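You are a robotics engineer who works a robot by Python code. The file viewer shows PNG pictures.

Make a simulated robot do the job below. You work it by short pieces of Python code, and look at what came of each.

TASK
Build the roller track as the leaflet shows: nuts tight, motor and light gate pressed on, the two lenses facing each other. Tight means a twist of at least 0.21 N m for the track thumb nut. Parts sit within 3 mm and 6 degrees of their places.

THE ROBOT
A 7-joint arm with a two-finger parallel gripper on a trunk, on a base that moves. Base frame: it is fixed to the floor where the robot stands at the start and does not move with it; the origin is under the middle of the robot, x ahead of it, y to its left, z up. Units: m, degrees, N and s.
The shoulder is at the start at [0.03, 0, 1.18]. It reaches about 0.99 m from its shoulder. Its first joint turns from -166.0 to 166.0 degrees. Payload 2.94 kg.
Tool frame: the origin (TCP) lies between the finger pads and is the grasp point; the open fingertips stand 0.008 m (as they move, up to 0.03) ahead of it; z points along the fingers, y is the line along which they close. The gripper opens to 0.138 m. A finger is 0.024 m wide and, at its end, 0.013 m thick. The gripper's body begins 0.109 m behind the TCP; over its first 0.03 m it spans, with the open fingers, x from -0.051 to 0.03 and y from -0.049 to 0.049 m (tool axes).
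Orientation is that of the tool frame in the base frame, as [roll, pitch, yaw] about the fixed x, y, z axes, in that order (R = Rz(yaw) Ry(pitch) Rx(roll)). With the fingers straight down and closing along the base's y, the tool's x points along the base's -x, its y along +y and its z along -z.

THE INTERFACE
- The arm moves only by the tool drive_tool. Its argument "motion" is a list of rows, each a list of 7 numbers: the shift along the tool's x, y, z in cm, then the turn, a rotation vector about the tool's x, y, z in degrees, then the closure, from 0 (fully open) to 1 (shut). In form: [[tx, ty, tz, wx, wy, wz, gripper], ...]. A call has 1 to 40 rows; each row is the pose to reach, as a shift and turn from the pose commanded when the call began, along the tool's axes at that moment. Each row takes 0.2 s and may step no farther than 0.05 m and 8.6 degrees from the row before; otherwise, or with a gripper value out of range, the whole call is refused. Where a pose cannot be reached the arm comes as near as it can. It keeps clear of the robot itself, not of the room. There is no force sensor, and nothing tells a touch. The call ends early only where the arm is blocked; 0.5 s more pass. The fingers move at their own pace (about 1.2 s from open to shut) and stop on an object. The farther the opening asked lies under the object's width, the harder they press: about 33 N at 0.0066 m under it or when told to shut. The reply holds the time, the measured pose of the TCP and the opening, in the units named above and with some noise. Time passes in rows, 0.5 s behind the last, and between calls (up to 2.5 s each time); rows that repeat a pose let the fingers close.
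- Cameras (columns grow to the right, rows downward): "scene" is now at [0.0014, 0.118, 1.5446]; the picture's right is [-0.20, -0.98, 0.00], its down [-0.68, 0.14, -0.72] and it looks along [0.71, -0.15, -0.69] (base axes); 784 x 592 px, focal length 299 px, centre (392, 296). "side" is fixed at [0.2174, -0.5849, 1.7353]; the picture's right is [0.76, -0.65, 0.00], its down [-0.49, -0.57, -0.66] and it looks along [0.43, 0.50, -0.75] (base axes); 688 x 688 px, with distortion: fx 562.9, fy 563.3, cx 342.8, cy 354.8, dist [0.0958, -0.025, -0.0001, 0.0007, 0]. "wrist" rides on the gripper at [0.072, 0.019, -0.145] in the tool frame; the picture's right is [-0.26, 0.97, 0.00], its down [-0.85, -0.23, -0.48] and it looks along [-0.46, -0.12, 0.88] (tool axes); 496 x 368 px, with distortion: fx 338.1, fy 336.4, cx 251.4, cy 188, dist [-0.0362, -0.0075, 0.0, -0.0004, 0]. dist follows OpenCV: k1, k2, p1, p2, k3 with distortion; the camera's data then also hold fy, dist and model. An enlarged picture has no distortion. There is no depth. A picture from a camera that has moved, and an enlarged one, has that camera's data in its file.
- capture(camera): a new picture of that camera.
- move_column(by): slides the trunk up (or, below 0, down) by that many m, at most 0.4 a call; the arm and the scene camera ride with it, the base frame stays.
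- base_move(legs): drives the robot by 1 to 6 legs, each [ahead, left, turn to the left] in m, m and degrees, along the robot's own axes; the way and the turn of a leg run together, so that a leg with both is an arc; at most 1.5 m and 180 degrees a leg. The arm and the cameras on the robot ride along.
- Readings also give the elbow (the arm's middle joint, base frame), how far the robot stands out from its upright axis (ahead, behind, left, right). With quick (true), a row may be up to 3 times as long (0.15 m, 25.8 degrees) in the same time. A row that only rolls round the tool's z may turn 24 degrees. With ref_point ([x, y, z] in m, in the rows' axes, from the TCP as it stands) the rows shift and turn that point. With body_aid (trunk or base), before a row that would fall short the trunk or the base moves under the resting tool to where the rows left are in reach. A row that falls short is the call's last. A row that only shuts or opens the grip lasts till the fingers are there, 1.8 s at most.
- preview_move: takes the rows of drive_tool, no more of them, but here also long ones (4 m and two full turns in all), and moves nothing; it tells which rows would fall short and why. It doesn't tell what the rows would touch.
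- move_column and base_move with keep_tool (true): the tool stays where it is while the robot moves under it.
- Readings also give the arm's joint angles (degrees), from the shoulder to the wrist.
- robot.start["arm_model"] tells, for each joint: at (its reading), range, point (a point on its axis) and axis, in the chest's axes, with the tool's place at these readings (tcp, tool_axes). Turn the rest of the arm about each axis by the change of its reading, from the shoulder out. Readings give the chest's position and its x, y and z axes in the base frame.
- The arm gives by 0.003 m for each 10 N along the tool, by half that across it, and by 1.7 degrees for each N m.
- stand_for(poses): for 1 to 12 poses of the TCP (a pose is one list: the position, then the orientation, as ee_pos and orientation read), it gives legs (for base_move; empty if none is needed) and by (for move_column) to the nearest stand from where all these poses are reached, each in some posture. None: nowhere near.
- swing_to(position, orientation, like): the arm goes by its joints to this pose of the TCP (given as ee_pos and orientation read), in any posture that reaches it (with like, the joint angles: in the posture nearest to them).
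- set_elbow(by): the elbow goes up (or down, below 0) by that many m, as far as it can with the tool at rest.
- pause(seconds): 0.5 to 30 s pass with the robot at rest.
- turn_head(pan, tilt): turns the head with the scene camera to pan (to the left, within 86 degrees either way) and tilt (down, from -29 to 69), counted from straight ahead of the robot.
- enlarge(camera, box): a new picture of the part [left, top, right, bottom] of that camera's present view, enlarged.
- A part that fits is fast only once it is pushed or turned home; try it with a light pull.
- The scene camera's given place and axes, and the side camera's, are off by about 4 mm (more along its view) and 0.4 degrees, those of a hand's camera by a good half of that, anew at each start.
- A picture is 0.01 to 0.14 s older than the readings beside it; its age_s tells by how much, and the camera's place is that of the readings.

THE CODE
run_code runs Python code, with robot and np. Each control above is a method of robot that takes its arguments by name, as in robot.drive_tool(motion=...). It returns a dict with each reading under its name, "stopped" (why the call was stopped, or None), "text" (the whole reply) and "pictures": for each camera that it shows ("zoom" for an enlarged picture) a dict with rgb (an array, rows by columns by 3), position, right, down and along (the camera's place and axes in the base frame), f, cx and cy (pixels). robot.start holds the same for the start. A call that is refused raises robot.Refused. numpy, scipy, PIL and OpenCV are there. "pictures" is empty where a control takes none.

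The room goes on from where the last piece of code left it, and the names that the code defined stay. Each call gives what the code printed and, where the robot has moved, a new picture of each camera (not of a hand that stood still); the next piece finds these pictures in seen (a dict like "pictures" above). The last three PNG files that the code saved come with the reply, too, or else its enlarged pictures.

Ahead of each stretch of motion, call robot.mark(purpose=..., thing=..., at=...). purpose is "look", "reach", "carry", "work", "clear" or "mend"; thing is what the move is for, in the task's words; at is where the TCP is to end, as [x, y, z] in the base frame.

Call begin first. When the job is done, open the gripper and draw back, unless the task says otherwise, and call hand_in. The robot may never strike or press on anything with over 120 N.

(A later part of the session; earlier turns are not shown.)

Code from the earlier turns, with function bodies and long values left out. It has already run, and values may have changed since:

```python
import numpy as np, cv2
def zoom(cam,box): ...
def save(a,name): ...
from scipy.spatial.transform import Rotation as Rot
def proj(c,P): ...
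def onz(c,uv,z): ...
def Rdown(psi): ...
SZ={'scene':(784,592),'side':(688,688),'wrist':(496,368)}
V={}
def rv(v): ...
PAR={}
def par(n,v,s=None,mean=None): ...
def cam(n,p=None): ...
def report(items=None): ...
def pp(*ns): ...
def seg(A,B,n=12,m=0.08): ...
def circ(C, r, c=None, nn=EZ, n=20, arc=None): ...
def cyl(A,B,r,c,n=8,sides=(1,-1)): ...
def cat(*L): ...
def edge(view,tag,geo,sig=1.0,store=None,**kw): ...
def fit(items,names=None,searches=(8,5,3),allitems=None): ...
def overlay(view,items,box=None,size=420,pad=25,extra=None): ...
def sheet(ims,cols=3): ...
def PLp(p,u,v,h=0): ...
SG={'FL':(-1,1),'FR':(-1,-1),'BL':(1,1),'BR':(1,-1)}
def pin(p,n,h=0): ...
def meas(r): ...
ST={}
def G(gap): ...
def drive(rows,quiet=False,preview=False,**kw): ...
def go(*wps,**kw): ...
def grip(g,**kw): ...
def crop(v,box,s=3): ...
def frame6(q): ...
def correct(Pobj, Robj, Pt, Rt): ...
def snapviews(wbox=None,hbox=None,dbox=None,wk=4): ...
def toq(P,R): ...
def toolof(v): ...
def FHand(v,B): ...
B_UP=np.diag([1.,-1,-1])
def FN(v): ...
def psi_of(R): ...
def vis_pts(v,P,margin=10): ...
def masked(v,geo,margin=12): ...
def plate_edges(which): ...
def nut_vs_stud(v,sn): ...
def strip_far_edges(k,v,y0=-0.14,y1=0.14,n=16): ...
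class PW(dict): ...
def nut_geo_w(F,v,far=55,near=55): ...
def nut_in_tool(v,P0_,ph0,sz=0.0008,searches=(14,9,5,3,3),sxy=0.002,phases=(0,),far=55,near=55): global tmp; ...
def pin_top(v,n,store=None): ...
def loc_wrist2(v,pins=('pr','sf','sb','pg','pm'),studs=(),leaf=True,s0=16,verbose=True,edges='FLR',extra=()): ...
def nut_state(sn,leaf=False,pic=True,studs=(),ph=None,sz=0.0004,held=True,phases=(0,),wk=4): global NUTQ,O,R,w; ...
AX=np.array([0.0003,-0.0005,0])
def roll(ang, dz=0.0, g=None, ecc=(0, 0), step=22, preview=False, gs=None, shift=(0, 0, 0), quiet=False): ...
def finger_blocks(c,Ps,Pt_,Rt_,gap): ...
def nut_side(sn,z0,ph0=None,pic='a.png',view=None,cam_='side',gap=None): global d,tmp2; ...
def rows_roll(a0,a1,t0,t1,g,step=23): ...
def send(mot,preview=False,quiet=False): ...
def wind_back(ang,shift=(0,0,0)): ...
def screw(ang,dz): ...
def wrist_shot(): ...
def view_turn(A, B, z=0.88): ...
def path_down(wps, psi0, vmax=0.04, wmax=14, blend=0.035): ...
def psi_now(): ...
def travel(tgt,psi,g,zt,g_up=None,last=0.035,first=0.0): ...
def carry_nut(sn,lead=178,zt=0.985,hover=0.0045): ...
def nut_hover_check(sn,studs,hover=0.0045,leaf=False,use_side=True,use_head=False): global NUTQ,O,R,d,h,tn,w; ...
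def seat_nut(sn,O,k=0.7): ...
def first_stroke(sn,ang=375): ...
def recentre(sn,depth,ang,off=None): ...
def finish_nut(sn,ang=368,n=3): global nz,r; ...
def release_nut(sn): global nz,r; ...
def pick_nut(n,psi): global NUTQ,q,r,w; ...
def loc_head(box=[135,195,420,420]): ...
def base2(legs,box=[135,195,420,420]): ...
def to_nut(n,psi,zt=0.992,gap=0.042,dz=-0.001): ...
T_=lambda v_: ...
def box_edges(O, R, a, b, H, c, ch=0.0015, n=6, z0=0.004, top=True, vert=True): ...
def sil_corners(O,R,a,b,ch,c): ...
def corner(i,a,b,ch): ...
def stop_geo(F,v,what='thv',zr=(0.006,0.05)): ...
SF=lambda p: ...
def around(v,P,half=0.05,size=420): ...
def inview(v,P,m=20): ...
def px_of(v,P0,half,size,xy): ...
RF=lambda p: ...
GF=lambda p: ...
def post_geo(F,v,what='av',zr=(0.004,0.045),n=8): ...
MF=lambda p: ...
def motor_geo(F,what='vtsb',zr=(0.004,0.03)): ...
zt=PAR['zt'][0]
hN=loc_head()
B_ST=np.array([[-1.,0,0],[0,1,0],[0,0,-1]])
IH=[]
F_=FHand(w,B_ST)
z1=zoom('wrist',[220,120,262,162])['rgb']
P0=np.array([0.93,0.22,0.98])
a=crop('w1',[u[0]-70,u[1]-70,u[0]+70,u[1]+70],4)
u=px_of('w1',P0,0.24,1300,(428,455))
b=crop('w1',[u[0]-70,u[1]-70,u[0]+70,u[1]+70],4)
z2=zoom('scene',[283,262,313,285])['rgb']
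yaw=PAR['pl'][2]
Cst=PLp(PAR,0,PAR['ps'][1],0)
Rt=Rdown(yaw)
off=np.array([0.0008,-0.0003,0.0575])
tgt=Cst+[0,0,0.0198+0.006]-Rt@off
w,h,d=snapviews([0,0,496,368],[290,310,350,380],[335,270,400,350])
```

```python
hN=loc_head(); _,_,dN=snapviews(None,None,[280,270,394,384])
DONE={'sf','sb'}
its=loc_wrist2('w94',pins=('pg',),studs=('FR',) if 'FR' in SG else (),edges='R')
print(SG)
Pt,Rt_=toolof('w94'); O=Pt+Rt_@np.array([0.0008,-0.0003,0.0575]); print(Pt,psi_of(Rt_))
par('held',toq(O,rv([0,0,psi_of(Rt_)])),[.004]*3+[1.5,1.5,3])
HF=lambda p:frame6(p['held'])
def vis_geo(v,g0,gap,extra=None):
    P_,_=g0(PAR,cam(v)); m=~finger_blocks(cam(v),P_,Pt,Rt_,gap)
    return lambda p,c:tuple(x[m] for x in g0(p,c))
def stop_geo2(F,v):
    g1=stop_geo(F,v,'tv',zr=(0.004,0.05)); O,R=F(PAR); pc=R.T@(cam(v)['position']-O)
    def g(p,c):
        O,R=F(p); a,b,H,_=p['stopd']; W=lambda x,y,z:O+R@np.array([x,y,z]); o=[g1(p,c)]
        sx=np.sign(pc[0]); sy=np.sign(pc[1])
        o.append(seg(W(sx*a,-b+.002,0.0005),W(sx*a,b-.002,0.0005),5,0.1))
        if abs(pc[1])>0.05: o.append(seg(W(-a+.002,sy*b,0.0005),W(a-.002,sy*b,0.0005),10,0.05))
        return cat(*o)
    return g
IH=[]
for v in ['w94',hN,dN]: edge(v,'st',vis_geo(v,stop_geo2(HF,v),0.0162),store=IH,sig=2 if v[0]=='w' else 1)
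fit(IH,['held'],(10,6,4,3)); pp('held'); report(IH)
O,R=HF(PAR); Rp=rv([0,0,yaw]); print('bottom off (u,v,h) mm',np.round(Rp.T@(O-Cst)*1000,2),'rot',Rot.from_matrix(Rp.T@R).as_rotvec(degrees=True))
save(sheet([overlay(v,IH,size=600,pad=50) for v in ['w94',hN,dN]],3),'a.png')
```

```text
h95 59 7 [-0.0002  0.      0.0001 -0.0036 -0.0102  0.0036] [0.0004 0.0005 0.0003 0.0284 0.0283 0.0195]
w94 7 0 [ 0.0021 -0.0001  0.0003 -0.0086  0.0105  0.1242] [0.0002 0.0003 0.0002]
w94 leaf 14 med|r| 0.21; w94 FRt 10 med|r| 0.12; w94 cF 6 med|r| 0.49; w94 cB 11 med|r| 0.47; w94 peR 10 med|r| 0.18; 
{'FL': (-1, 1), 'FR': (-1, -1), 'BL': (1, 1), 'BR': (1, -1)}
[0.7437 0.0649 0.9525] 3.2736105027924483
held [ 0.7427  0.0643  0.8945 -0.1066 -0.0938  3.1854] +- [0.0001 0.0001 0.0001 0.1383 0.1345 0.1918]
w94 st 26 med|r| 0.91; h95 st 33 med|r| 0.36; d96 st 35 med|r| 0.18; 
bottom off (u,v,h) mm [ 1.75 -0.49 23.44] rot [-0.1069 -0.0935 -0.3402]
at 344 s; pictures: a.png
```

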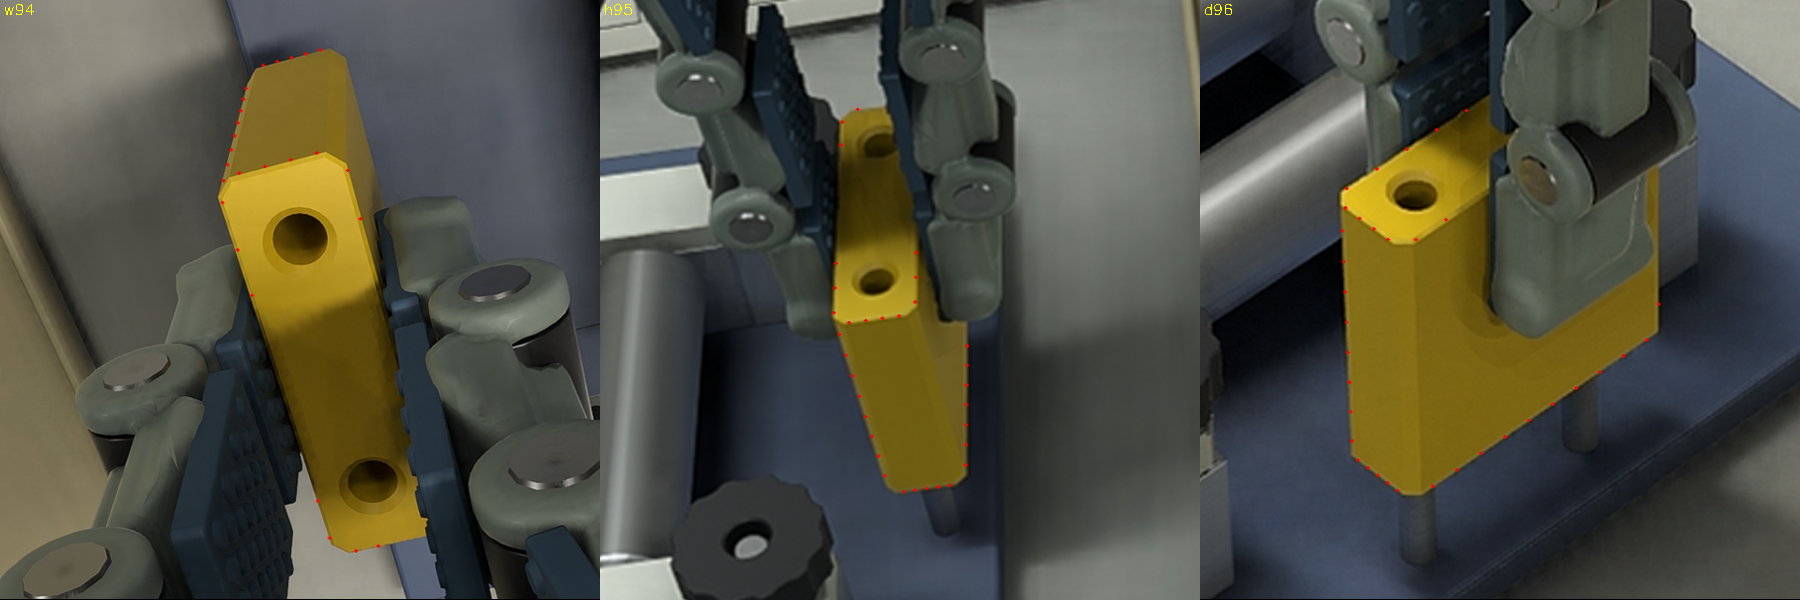

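```python
P1,R1=correct(O,R,Cst+[0,0,0.0225],Rp)
P1=ST['P']+(P1-ST['P'])*[0.85,0.85,1]; R1=Rdown(psi_of(ST['R'])+0.3)
r=drive([(P1,R1,1.0),(P1+[0,0,-0.001],R1,1.0),(P1+[0,0,-0.004],R1,1.0),(P1+[0,0,-0.008],R1,1.0),(P1+[0,0,-0.011],R1,1.0)])
def held_fit(geo,gap,views,q0,sig=[.004]*3+[1.5,1.5,3],searches=(10,6,4,3),name='held'):
    global Pt,Rt_
    par(name,q0,sig); IH=[]
    for v in views:
        g=vis_geo(v,geo(HF,v),gap)
        if len(g(PAR,cam(v))[0])>2: edge(v,'h',g,store=IH,sig=2 if v[0]=='w' else 1)
    fit(IH,[name],searches); report(IH); return IH
_,hN,dN=snapviews(None,[260,300,390,398],[280,270,394,384]); PAR['v_'+hN][:]=PAR['v_h95']
Pt=meas(r)[0]+[0.0015,0,0]; Rt_=meas(r)[1]
IH=held_fit(stop_geo2,0.0162,[hN,dN],toq(Cst+[0,0,0.0115],Rp))
O,R=HF(PAR); print('bottom off (u,v,h) mm',np.round(Rp.T@(O-Cst)*1000,2),'rot',Rot.from_matrix(Rp.T@R).as_rotvec(degrees=True))
save(sheet([overlay(v,IH,size=600,pad=50) for v in [hN,dN]],3),'a.png')
```

```text
t 345.8 P [0.7423 0.064  0.9411] dP mm [ 2.  -1.2 -1.3] dR [-0.11  0.09 -0.43] gap 0.0162 q [-28.8, 43.0, -6.9, 89.4, 6.3, 48.3, 21.4] chestz 1.1813
h97 h 33 med|r| 0.26; d97 h 34 med|r| 0.25; 
bottom off (u,v,h) mm [ 0.03 -0.41 11.63] rot [-0.0814 -0.1126 -0.4353]
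at 346 s; pictures: scene, wrist, side, a.png
```

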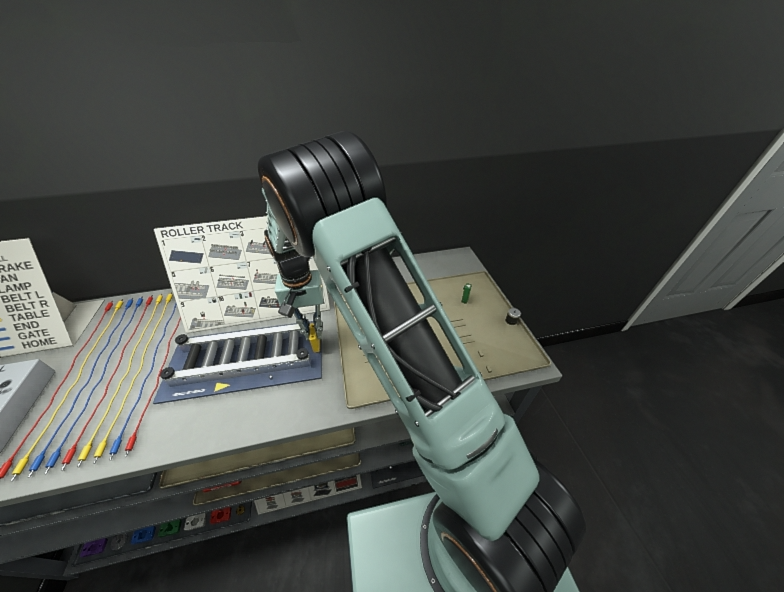

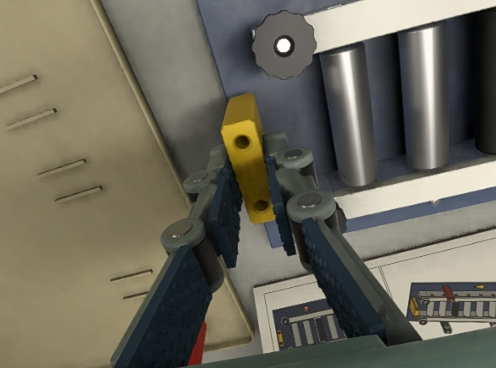

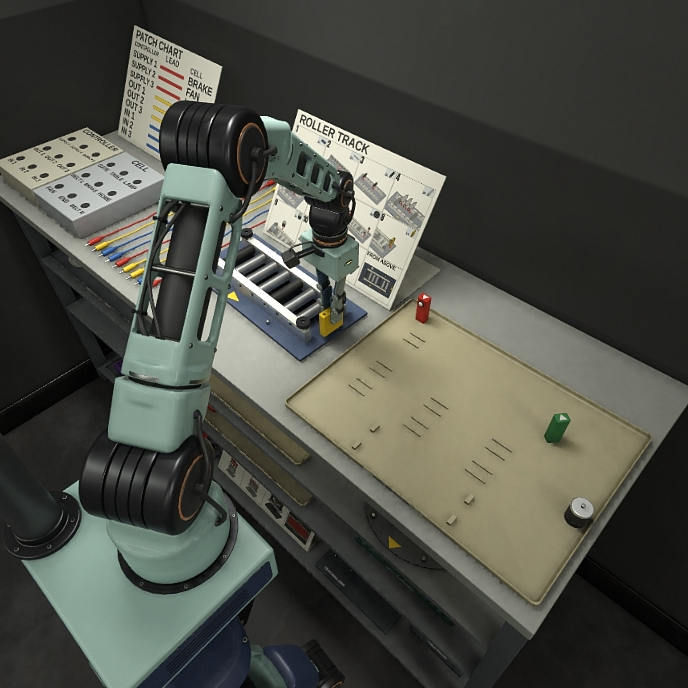

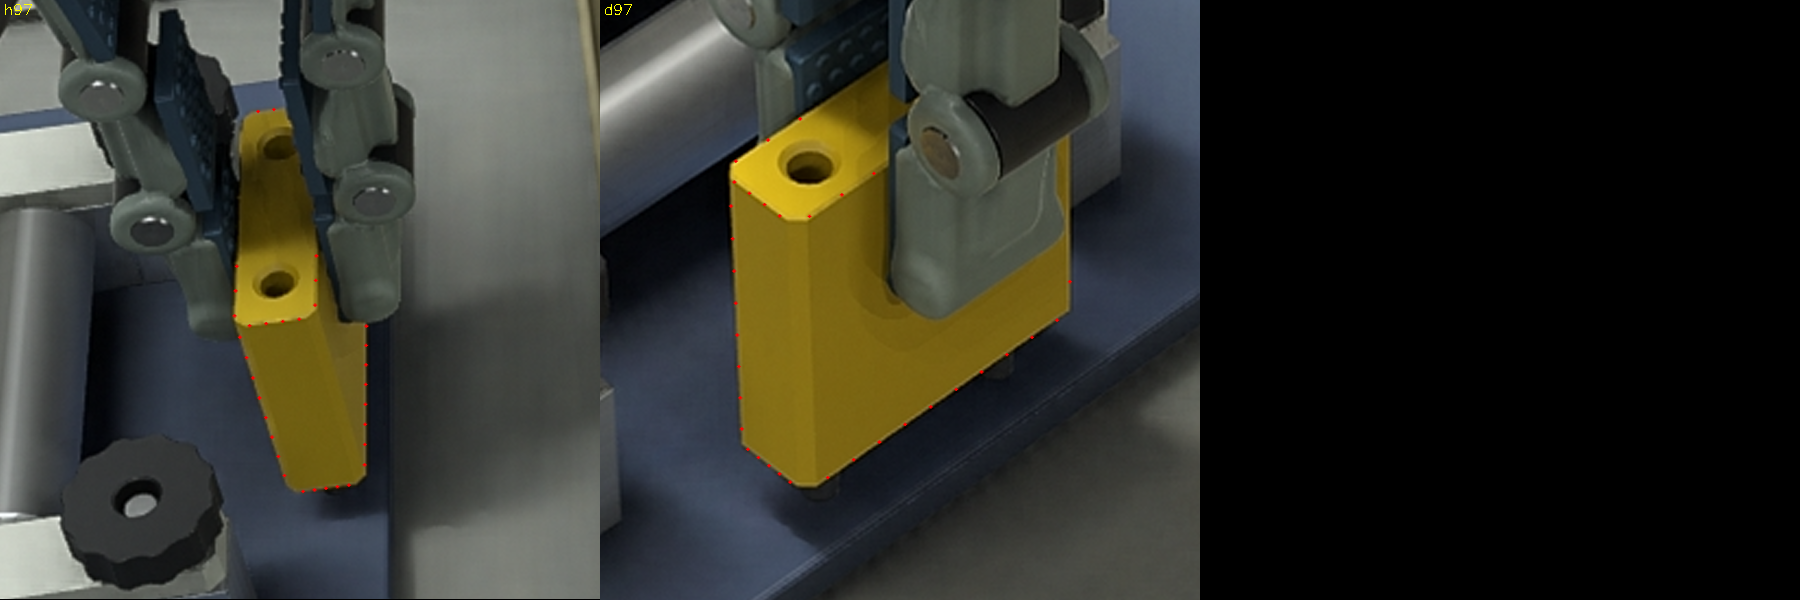

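```python
P1=ST['P'].copy(); R1=ST['R']
r=drive([(P1+[0,0,-z],R1,1.0) for z in (0.004,0.008,0.011,0.013)])
_,hN,dN=snapviews(None,[260,300,390,398],[280,270,394,384]); PAR['v_'+hN][:]=PAR['v_h95']
Pt=meas(r)[0]; Rt_=meas(r)[1]
IH=held_fit(stop_geo2,0.0162,[hN,dN],toq(Cst+[0,0,0.0],Rp))
O,R=HF(PAR); print('bottom off (u,v,h) mm',np.round(Rp.T@(O-Cst)*1000,2),'rot',Rot.from_matrix(Rp.T@R).as_rotvec(degrees=True))
save(sheet([overlay(v,IH,size=600,pad=50) for v in [hN,dN]],2),'a.png')
```

```text
t 346.7 P [0.7413 0.0655 0.9293] dP mm [ 1.   0.3 -0.1] dR [-0.11  0.09 -0.43] gap 0.0162 q [-28.7, 44.2, -6.8, 89.4, 6.4, 47.1, 21.4] chestz 1.1814
h98 h 32 med|r| 0.30; d98 h 34 med|r| 0.20; 
bottom off (u,v,h) mm [ 0.17 -0.12  0.13] rot [-0.181  -0.1296 -0.3787]
at 347 s; pictures: scene, wrist, side, a.png
```

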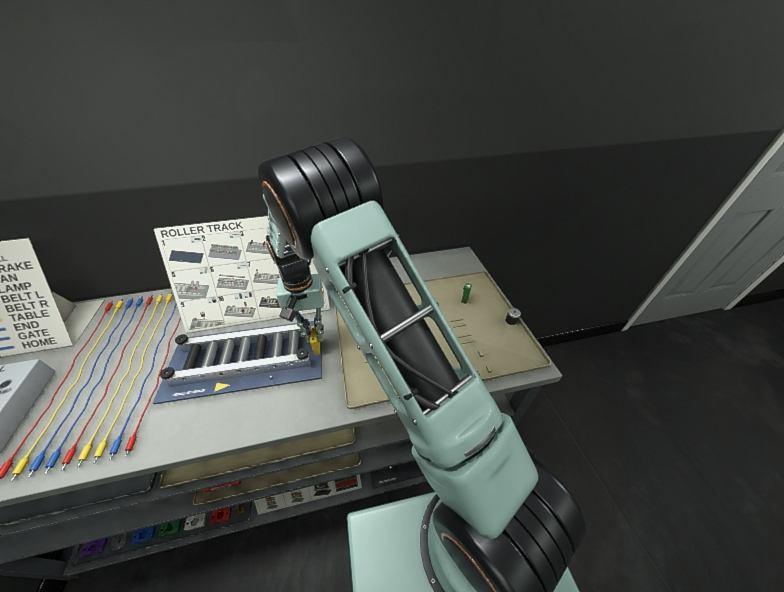

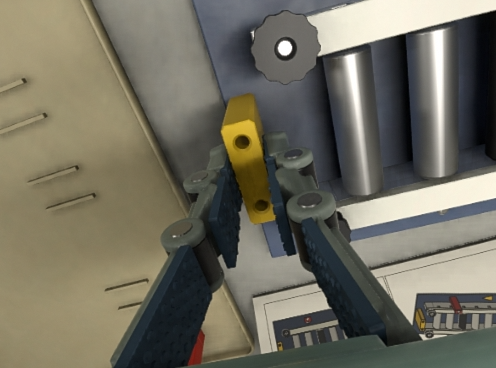

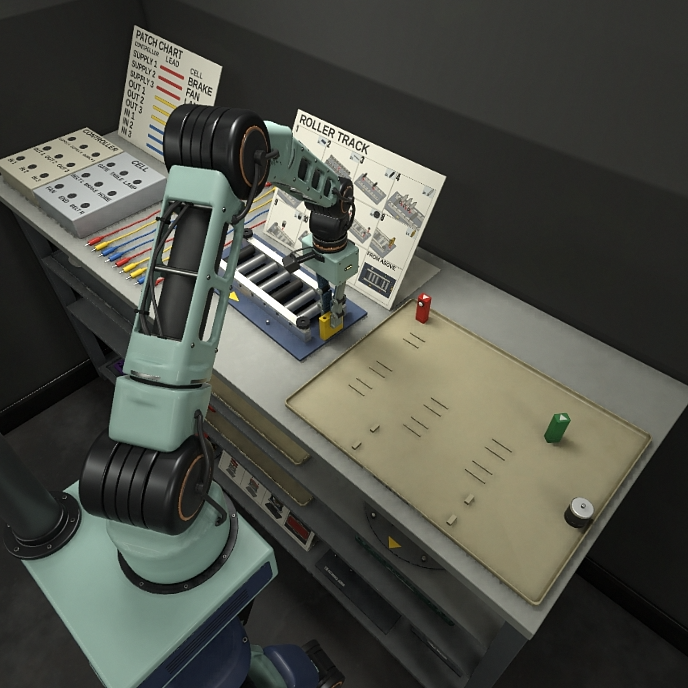

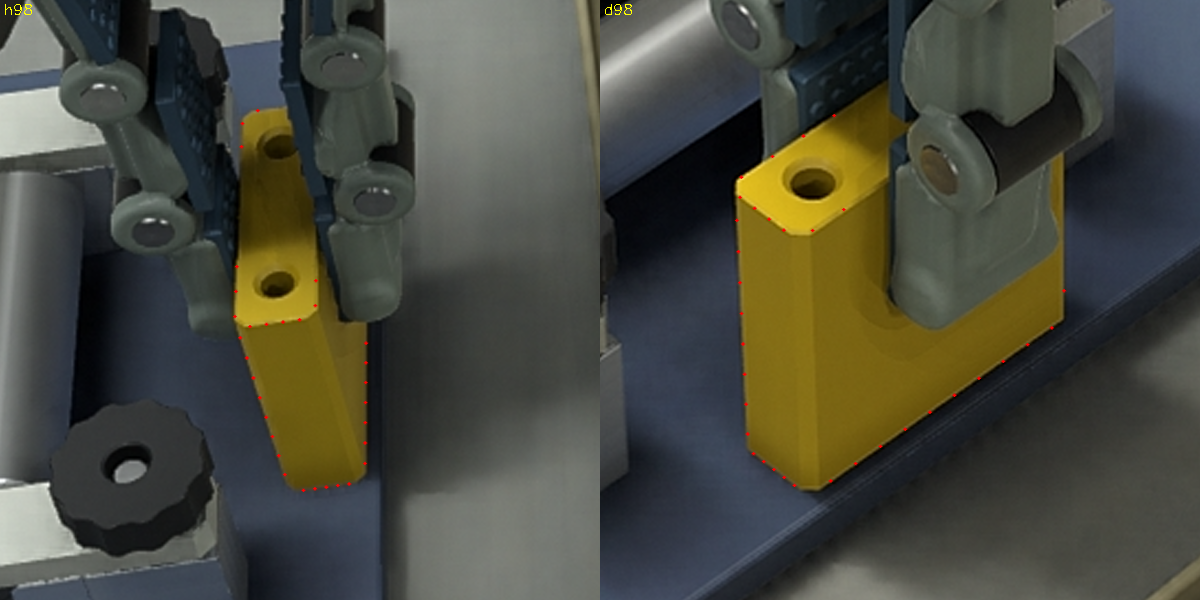

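```python
def pose(P,psi): return [float(x) for x in P]+[float(x) for x in Rot.from_matrix(Rdown(psi)).as_euler('xyz',degrees=True)]
gy=PAR['green'][2]
poses=[pose(pin(PAR,'pm',0.04),3.5),pose(pin(PAR,'pm',0.11),3.5),pose(np.r_[PAR['green'][:2],zt+0.06],gy-180),pose(np.r_[PAR['green'][:2],zt+0.12],gy-180),pose(pin(PAR,'pg',0.06),3.5),pose(np.r_[PAR['red'][:2],zt+0.06],6.3),pose(pin(PAR,'pr',0.06),-176.5)]
for sub in (poses,poses[:2],poses[2:]):
    try: print(robot.stand_for(poses=sub)['text'])
    except Exception as e: print(e)
c=cam(dict(seen['scene'],cam='scene'))
for uv in [(5,503),(200,459),(400,416),(555,380)]:
    print(onz(c,uv,0.860))
print(robot.start['text'][:1500])
```

```text
legs: None
by: None
legs: [[0.0, 0.45, 0.0]]
by: 0.0
legs: [[0.0, 0.075, 0.0], [0.0, 0.0, -15.0]]
by: 0.0
[0.4401 0.6441 0.86  ]
[0.48   0.2941 0.86  ]
[ 0.5245 -0.1402  0.86  ]
[ 0.573  -0.5463  0.86  ]
clock: 0.0
ee_pos: [0.3644, 0.2333, 1.1624]
orientation: [179.9, -0.1, -179.9]
finger_gap: 0.1381
joint angles: [-33.4, 5.8, 1.7, 106.2, -0.2, 68.1, 35.2]
elbow: [0.0893, 0.0393, 1.5347]
trunk travel left (down, up): [-0.4, 0.054]
robot x, y, heading: [-0.0004, 0.0003, 0.1]
stands out: [0.415, 0.283, 0.327, 0.283]
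chest position: [-0.0012, -0.0002, 1.1799]
chest axes: [[1.0, 0.0, 0.0], [0.0, 1.0, 0.0], [0.0, 0.0, 1.0]]
head pan, tilt: [-11.8, 43.8]
at 347 s; pictures: scene, wrist, side
```

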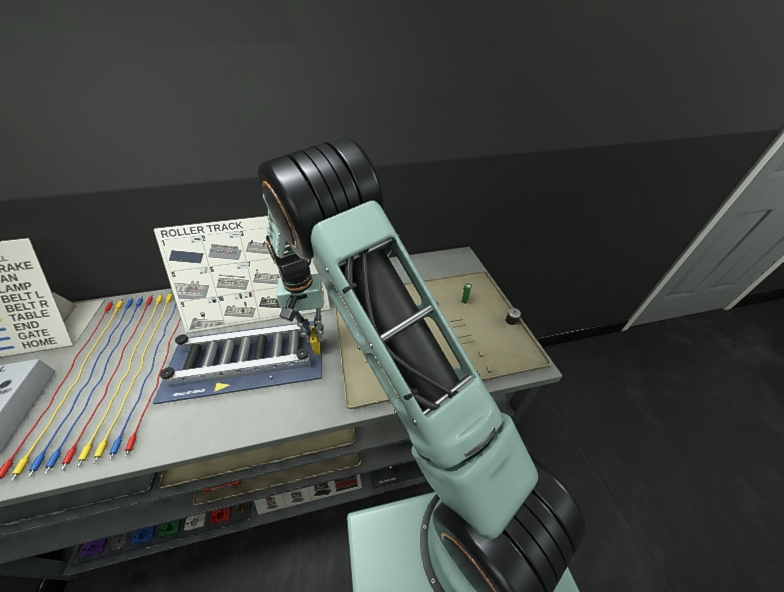

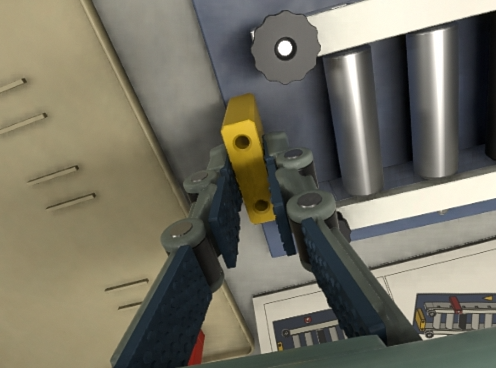

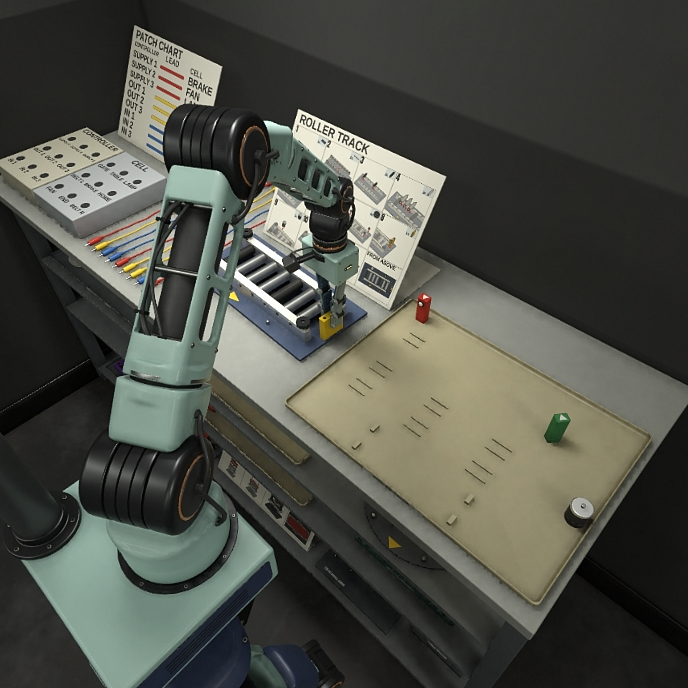

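```python
robot.mark(purpose='clear',thing='end stop',at=[round(float(x),4) for x in ST['P']+[0,0,0.05]])
r=grip(G(0.04))
tgt=np.r_[PAR['motor'],zt+0.013+0.0275]
robot.mark(purpose='reach',thing='motor',at=[round(float(x),4) for x in tgt])
r=travel(tgt,-86.5,G(0.058),0.985,last=0.045,first=0.03)
w,h,d=snapviews([100,20,420,300],None,[525,460,639,574])
save(sheet([cv2.resize(V[w]['rgb'],None,fx=0.7,fy=0.7,interpolation=cv2.INTER_AREA),V[d]['rgb']],2),'a.png'); print(w,d)
```

```text
t 347.5 P [0.741  0.0651 0.9277] dP mm [ 0.7 -0.1 -1.7] dR [-0.11  0.19  0.07] gap 0.0405 q [-28.6, 44.4, -6.6, 89.4, 6.4, 46.8, 20.9] chestz 1.1813
psi 3.8 -> -86.5, rows 20
t 351.9 P [ 0.7738 -0.5094  0.9065] dP mm [-0.   0.2  0.6] dR [-0.31  0.08 -0.3 ] gap 0.058 q [18.4, 55.9, -29.2, 77.6, 29.6, 54.0, 37.9]
w99 d99
at 352 s; pictures: scene, wrist, side, a.png
```

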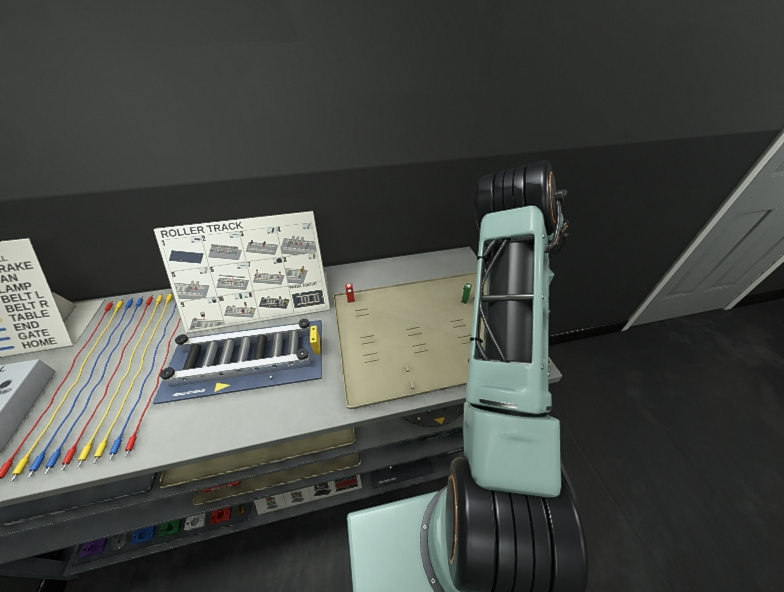

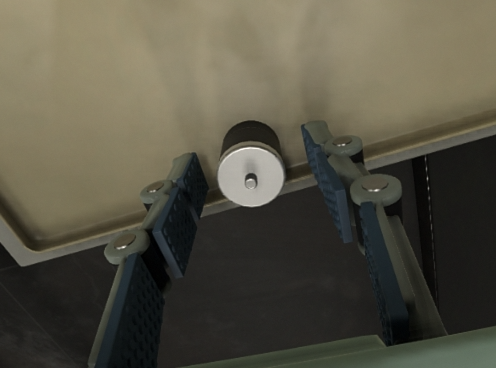

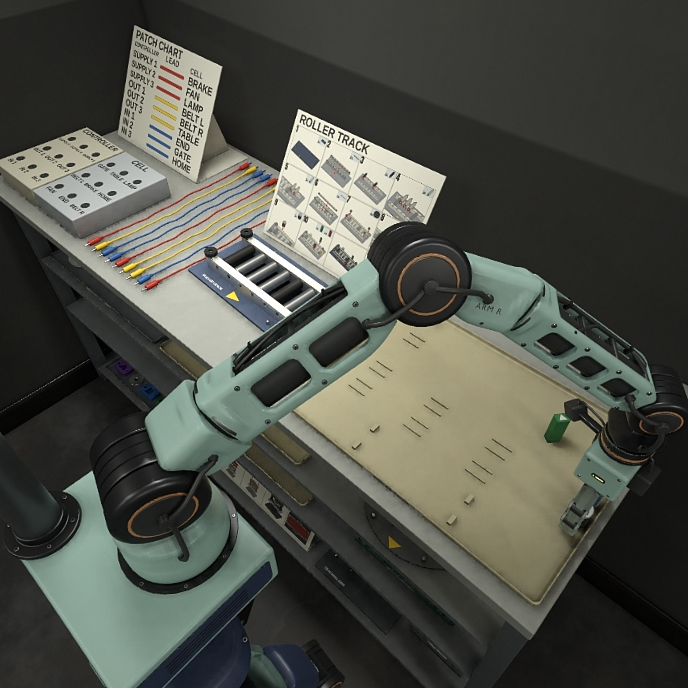

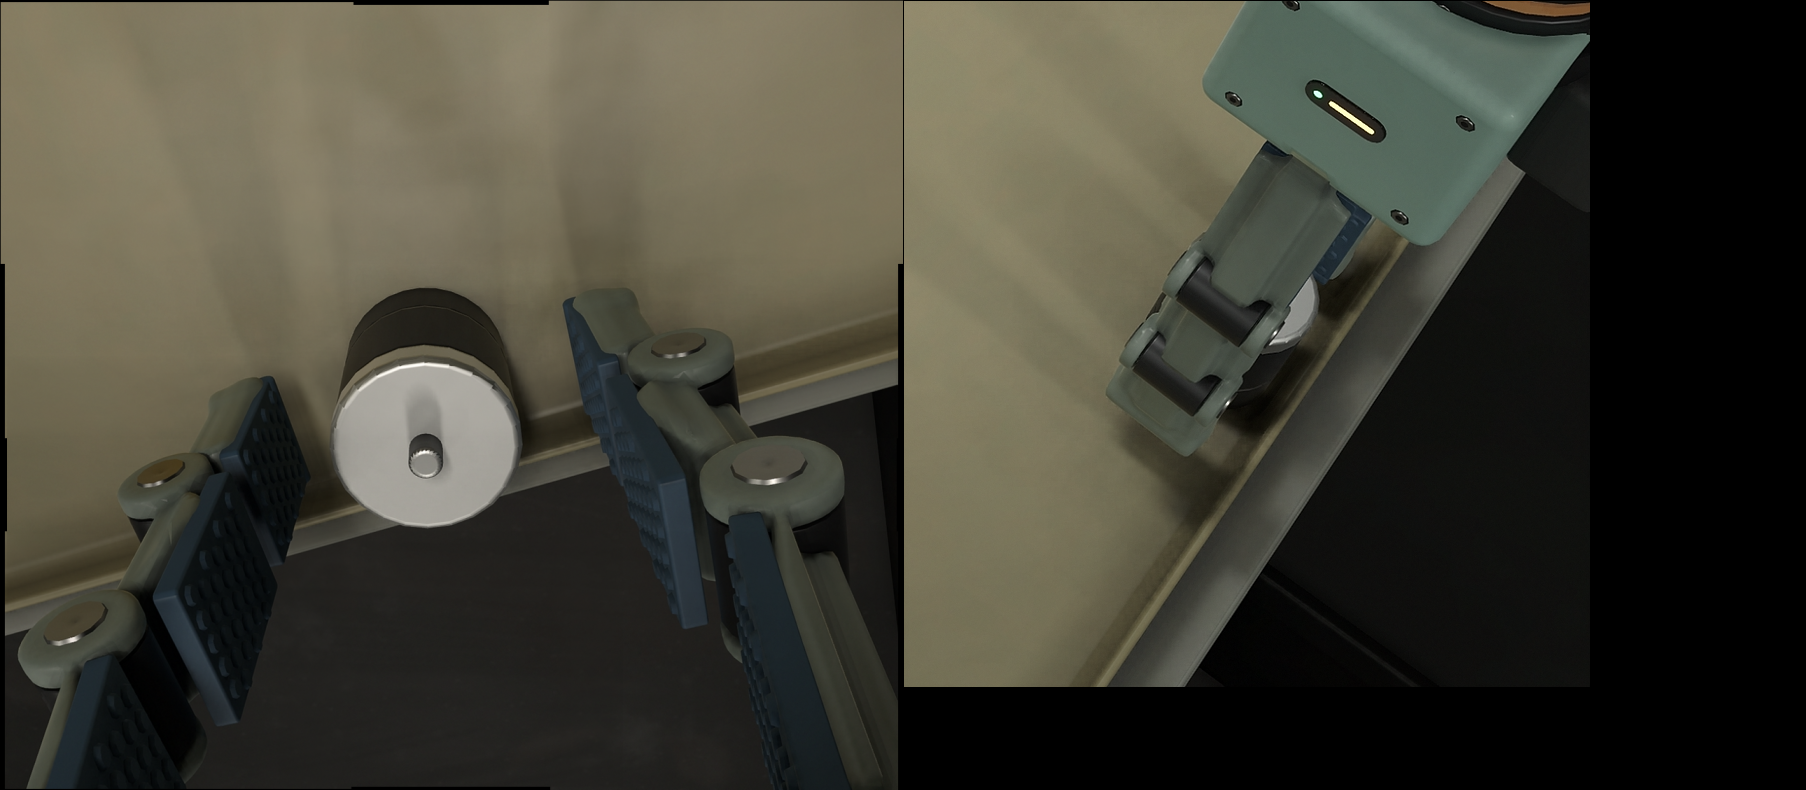

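```python
def motor_geo2(F,what='vtsb',zr=(0.004,0.03)):
    def g(p,c):
        O,R=F(p); r,H,rt,Hs,rs,rc=p['motd']; z=R[:,2]; o=[]
        if 'v' in what: o.append(cyl(O+z*zr[0],O+z*zr[1],r,c,n=7))
        if 't' in what: o.append(circ(O+z*H,rt,c,nn=z,n=16))
        if 'f' in what: o.append(circ(O+z*(H-0.001),r,c,nn=z,n=12,arc=(180,75)))
        if 's' in what: o.append(circ(O+z*Hs,rs,c,nn=z,n=10))
        if 'b' in what: o.append(circ(O+z*0.0005,r-0.0002,c,nn=z,n=11,arc=(0,65)))
        if 'l' in what: o.append(circ(O+z*0.012,r,c,nn=z,n=9,arc=(0,55)))
        return cat(*o)
    return g
PAR['motd'][4]=0.0022; PAR['motd'][2]=0.016
par('v_w99',np.zeros(6),[.003]*3+[.1]*3)
IS=[]; edge('w99','m',motor_geo2(MF,'vfb'),store=IS); IS[0]['c']=6
fit(IS,['v_w99'],(20,12,8)); IS[0]['c']=1.5; fit(IS,['v_w99'],(5,3)); pp('v_w99'); report(IS)
Pt,Rt_=toolof('w99'); O,R=MF(PAR); print('tool',Pt,psi_of(Rt_),'cmd',ST['P']); print('motor in tool',Rt_.T@(O-Pt)-AX)
c=cam('w99'); ex=motor_geo2(MF,'tsl')(PAR,c)[0]
save(overlay('w99',IS,size=800,extra=ex),'a.png')
```

```text
v_w99 [ 0.0012 -0.0006 -0.0027  0.0148  0.0141  0.0058] +- [0.0003 0.0003 0.0003 0.0958 0.0898 0.0971]
w99 m 37 med|r| 0.38; 
tool [ 0.7751 -0.5099  0.908 ] -86.82515329384267 cmd [ 0.7738 -0.5096  0.9059]
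motor in tool [ 0.0002 -0.0008  0.0426]
at 352 s; pictures: a.png
```

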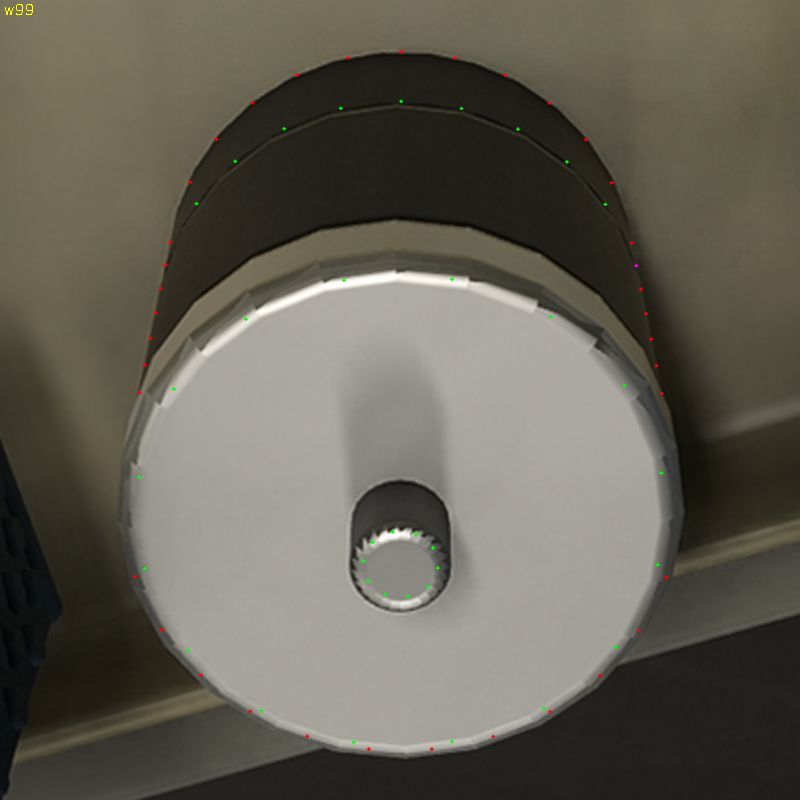

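```python
r=grip(1.0)
Cm=pin(PAR,'pm',0); L=0.22; hd=np.radians(5.36); lv=np.array([-np.sin(hd),np.cos(hd),0])
robot.mark(purpose='carry',thing='motor',at=[round(float(x),4) for x in Cm+[0,0,0.041]])
Pmid=np.r_[(Cm-L*lv)[:2],0.99]; p0=psi_now()
assert 0.028<r['finger_gap']<0.037
mot=path_down([(ST['P']+[0,0,0.02],p0,1.0),(np.r_[ST['P'][:2],0.99],p0+8,1.0),(Pmid,yaw,1.0)],p0,wmax=8.3); print(len(mot))
r=send(mot)
w,h,d=snapviews([150,60,350,260],None,None)
par('hand',[0.0005,-0.0005,0.0415,0,0,0],[.003,.002,.002,1.5,1.5,.01])
IH=[]; edge(w,'m',motor_geo2(FHand(w,B_UP),'fbs'),store=IH); fit(IH,['hand'],(10,6,4,3)); pp('hand'); report(IH)
save(overlay(w,IH,size=700),'a.png')
```

```text
t 352.6 P [ 0.7744 -0.5101  0.9058] dP mm [ 0.6 -0.5 -0.1] dR [-0.31  0.08 -0.3 ] gap 0.0337 q [18.4, 55.8, -29.2, 77.6, 29.6, 54.0, 37.9] chestz 1.181
21
t 357.3 P [0.8268 0.1341 0.9893] dP mm [ 1.   0.1 -0.7] dR [-0.11  0.19 -0.03] gap 0.0337 q [-29.7, 57.0, -9.2, 53.5, 8.2, 70.3, 23.7]
hand [ 0.0009 -0.0005  0.0411  0.4977  0.0291 -0.    ] +- [0.0001 0.0001 0.0004 0.1669 0.2022 0.01  ]
w100 m 33 med|r| 0.33;
at 357 s; pictures: scene, wrist, side, a.png
```

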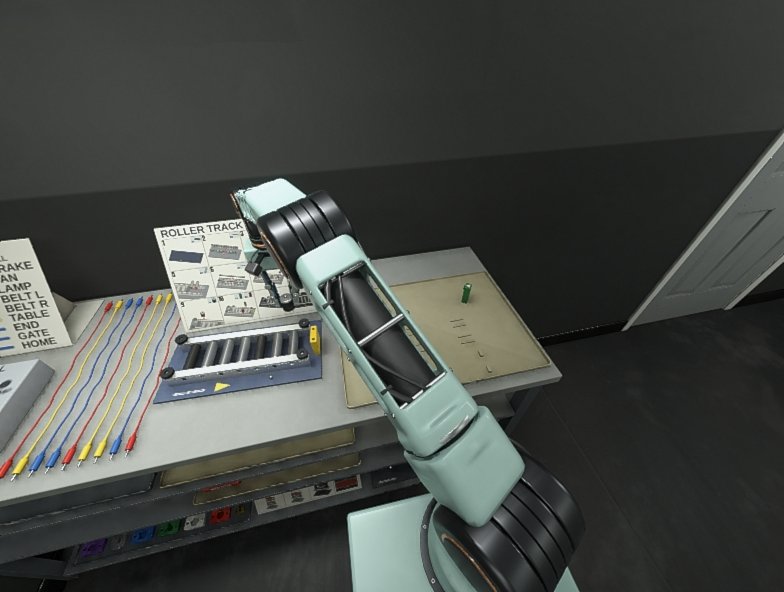

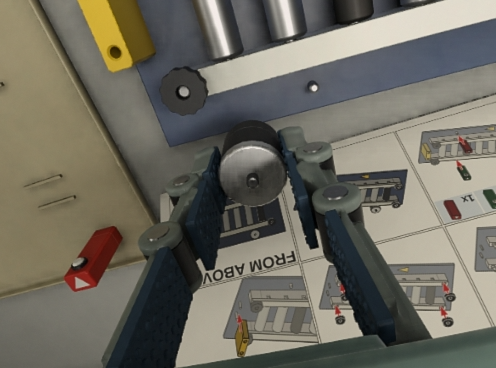

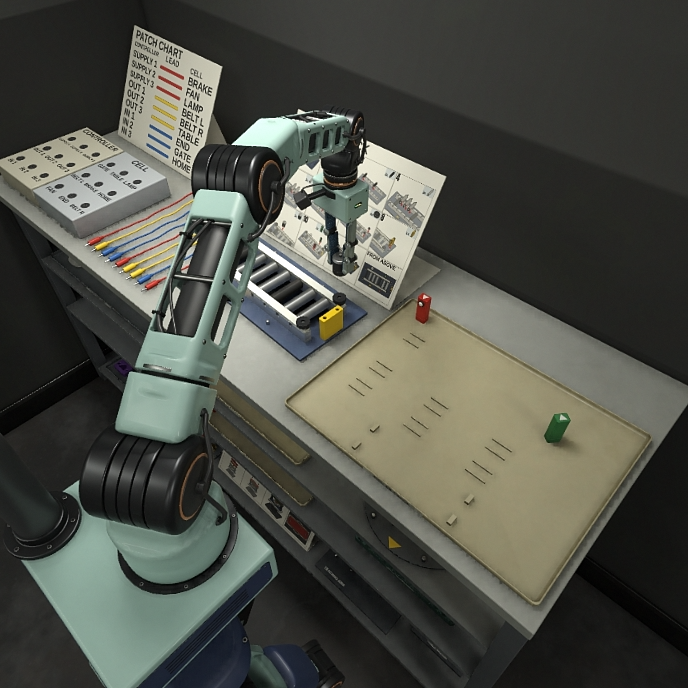

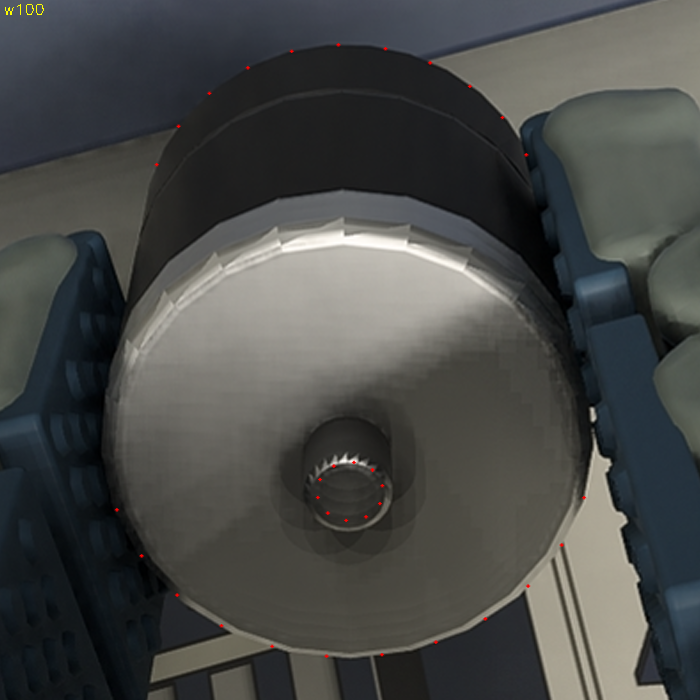

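```python
r=base2([[0,0.22,0]],box=[135,195,480,420])
print(ST['P'],psi_of(ST['R']),meas(r)[0],r['robot x, y, heading'])
w,h,d=snapviews([0,0,496,368],None,None)
DONE={'sf','sb'}
its=loc_wrist2(w,pins=('pm',),studs=('BL',),edges='L')
Pt,Rt_=toolof(w); print('tool',Pt,psi_of(Rt_),'pm',Cm)
save(overlay(w,its,box=[0,0,V[w]['rgb'].shape[1],V[w]['rgb'].shape[0]],size=1400),'a.png')
```

```text
h101 54 7 [-0.      0.0001 -0.0002  0.0038 -0.0229  0.0022] [0.0004 0.0005 0.0003 0.0285 0.0287 0.0206]
t 359.8 stop None P [0.8069 0.3477 0.9897] o [-179.9, -0.2, -176.6] gap 0.0337 
 q [-29.7, 57.0, -9.2, 53.5, 8.2, 70.3, 23.7] base [0.2114, 0.0108, 5.1] chest [0.2113, 0.0066, 1.1814]
h102 10 7 [-0.0004  0.0002 -0.0003 -0.0048 -0.0376 -0.0293] [0.0005 0.0006 0.0003 0.0341 0.0348 0.0224]
turn -0.060 by head [0.8061 0.3488 0.99  ] by reading [0.8059 0.3476 0.9904]
[0.806  0.3484 0.99  ] 3.4654584001191275 [0.8069 0.3477 0.9897] [0.2114, 0.0108, 5.1]
w103 19 0 [ 0.0007 -0.0004  0.0004  0.0564 -0.0283  0.0022] [0.0001 0.0002 0.0001]
w103 leaf 38 med|r| 0.10; w103 BLt 10 med|r| 0.22; w103 pmt 10 med|r| 0.17; w103 pma 11 med|r| 0.22; w103 cB 27 med|r| 1.13; w103 peL 6 med|r| 0.57; 
tool [0.8069 0.3484 0.9892] 3.312599275522107 pm [0.8052 0.353  0.8711]
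at 360 s; pictures: scene, wrist, side, a.png
```

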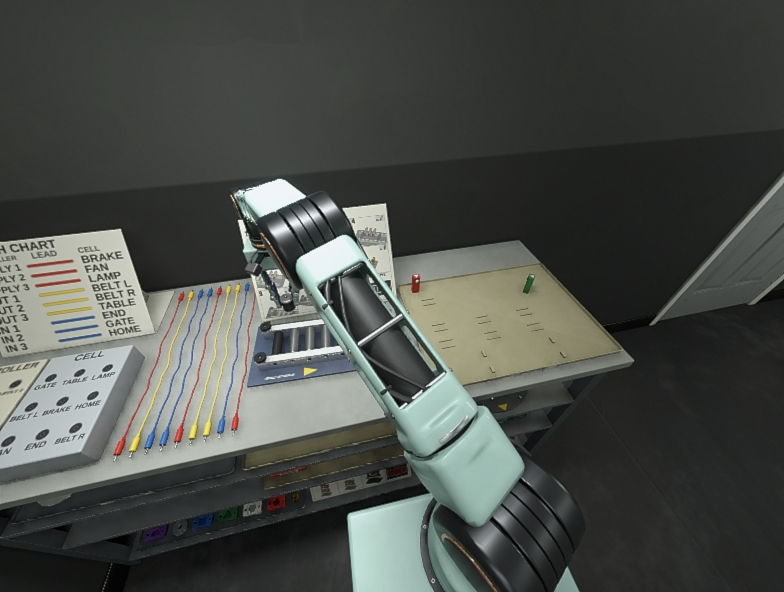

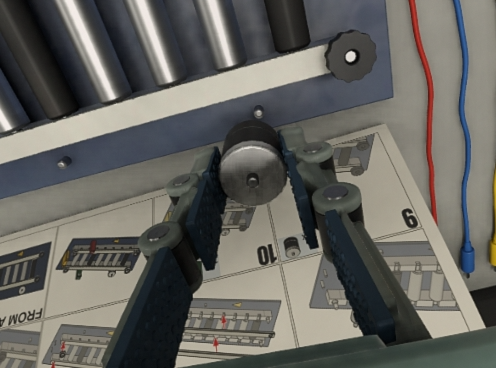

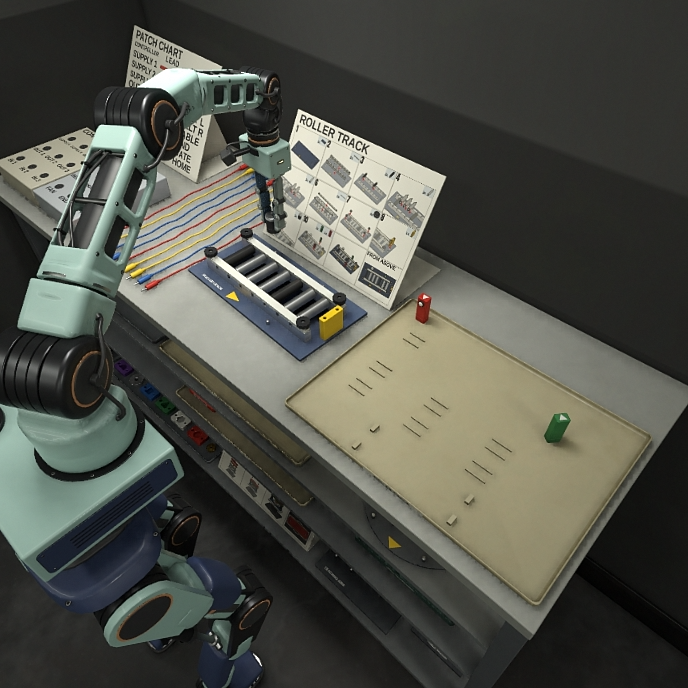

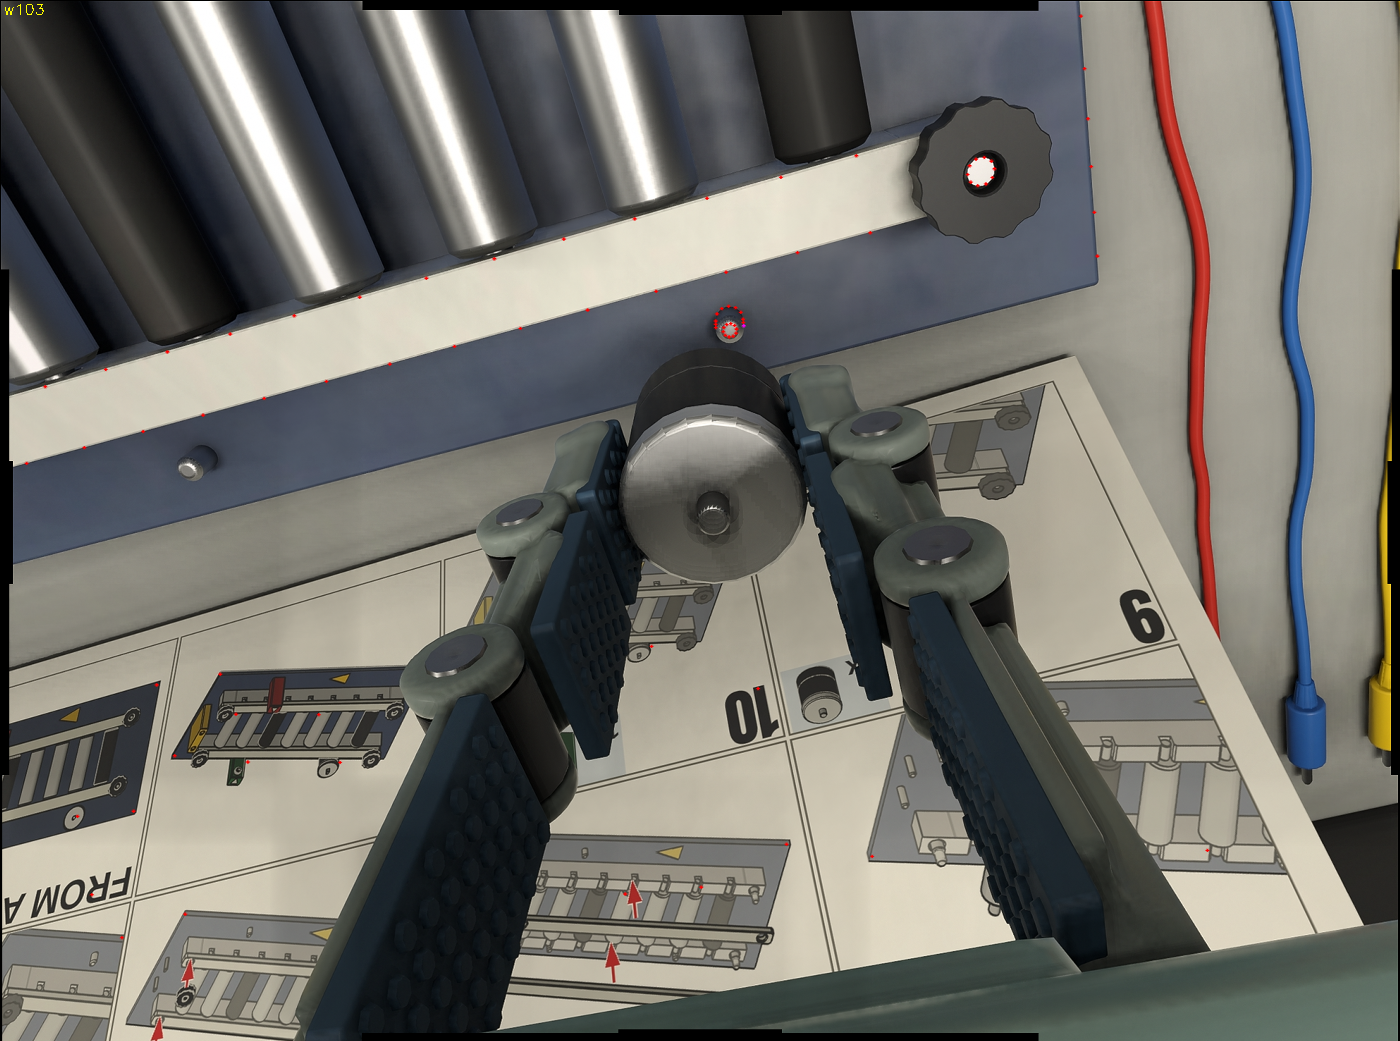

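```python
hm=PAR['hand'].copy()
O=Pt+Rt_@hm[:3]; print(O, Rt_[:,2], Rot.from_matrix(Rt_@Rdown(psi_of(Rt_)).T).as_rotvec(degrees=True))
P1=ST['P']+(Cm+[0.0004,0,0.016]-O); R1=Rdown(psi_of(ST['R']))
r=go((np.r_[P1[:2],P1[2]+0.035],R1,1.0),(P1,R1,1.0),vmax=0.025)
def motor_geo3(F,v):
    return motor_geo2(F,'vfsb' if v[0]!='w' else 'fsb')
def track_blocks(c,Ps):
    Rp=rv([0,0,PAR['pl'][2]]); ts=np.linspace(0.001,0.25,250)[None,:,None]; dd=c['position']-Ps; dd/=np.linalg.norm(dd,axis=1)[:,None]
    L_=(Ps[:,None,:]+ts*dd[:,None,:]-PLp(PAR,0,0))@Rp
    return ((abs(L_[...,0])<0.0625)&(abs(L_[...,1])<0.177)&(L_[...,2]<0.036)).any(1)
def vis_geo(v,g0,gap):
    P_,_=g0(PAR,cam(v)); m=~finger_blocks(cam(v),P_,Pt,Rt_,gap)&~track_blocks(cam(v),P_)
    return lambda p,c:tuple(x[m] for x in g0(p,c))
def boxat(camn,P,k=6):
    c=seen[camn] if camn=='side' else robot.capture(camera=camn)['pictures'][camn]
    u=proj(c,np.array(P)); W,H=SZ[camn]; return [u[0]-W/k/2,u[1]-H/k/2,u[0]+W/k/2,u[1]+H/k/2]
def look3(P,wbox=[0,0,496,368]):
    return snapviews(wbox,boxat('scene',P),boxat('side',P))
w,h,d=look3(Cm+[0,0,0.04]); PAR['v_'+h][:]=PAR['v_h102']
DONE={'sf','sb','pm'}
its=loc_wrist2(w,pins=('pg',),studs=('BL',),edges='L')
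Pt,Rt_=toolof(w); O=Pt+Rt_@hm[:3]; print('by wrist',np.round(Rp.T@(O-Cm)*1000,2))
IH=held_fit(motor_geo3,0.0337,[w,h,d],toq(O,np.eye(3)),sig=[.003]*3+[1.5,1.5,.01],searches=(6,4,3))
O,R=HF(PAR); print('bottom off (u,v,h) mm',np.round(Rp.T@(O-Cm)*1000,2),'rot',Rot.from_matrix(R).as_rotvec(degrees=True))
save(sheet([overlay(v,IH,size=600,pad=50) for v in [w,h,d]],3),'a.png')
```

```text
[0.8058 0.3477 0.9481] [-0.0035 -0.002  -1.    ] [-0.1146  0.1983  0.0002]
t 361.1 P [0.8065 0.3526 0.9291] dP mm [ 0.6 -1.1  0.2] dR [-0.11  0.19 -0.07] gap 0.0337 q [-29.9, 61.5, -8.6, 54.9, 8.4, 64.4, 23.9] chestz 1.1814
w104 12 0 [ 0.0008 -0.0007 -0.0015  0.0064 -0.0649  0.0315] [0.0001 0.0002 0.0001]
w104 leaf 24 med|r| 0.14; w104 BLt 10 med|r| 0.16; w104 pgt 10 med|r| 0.21; w104 pga 11 med|r| 0.27; w104 cB 19 med|r| 2.02; w104 peL 6 med|r| 0.99; 
by wrist [-0.54 -0.62 16.98]
w104 h 24 med|r| 0.55; h104 h 23 med|r| 0.68; d104 h 12 med|r| 0.29; 
bottom off (u,v,h) mm [-0.09 -0.4  15.97] rot [-0.2233  0.5909  0.    ]
at 361 s; pictures: scene, wrist, side, a.png
```

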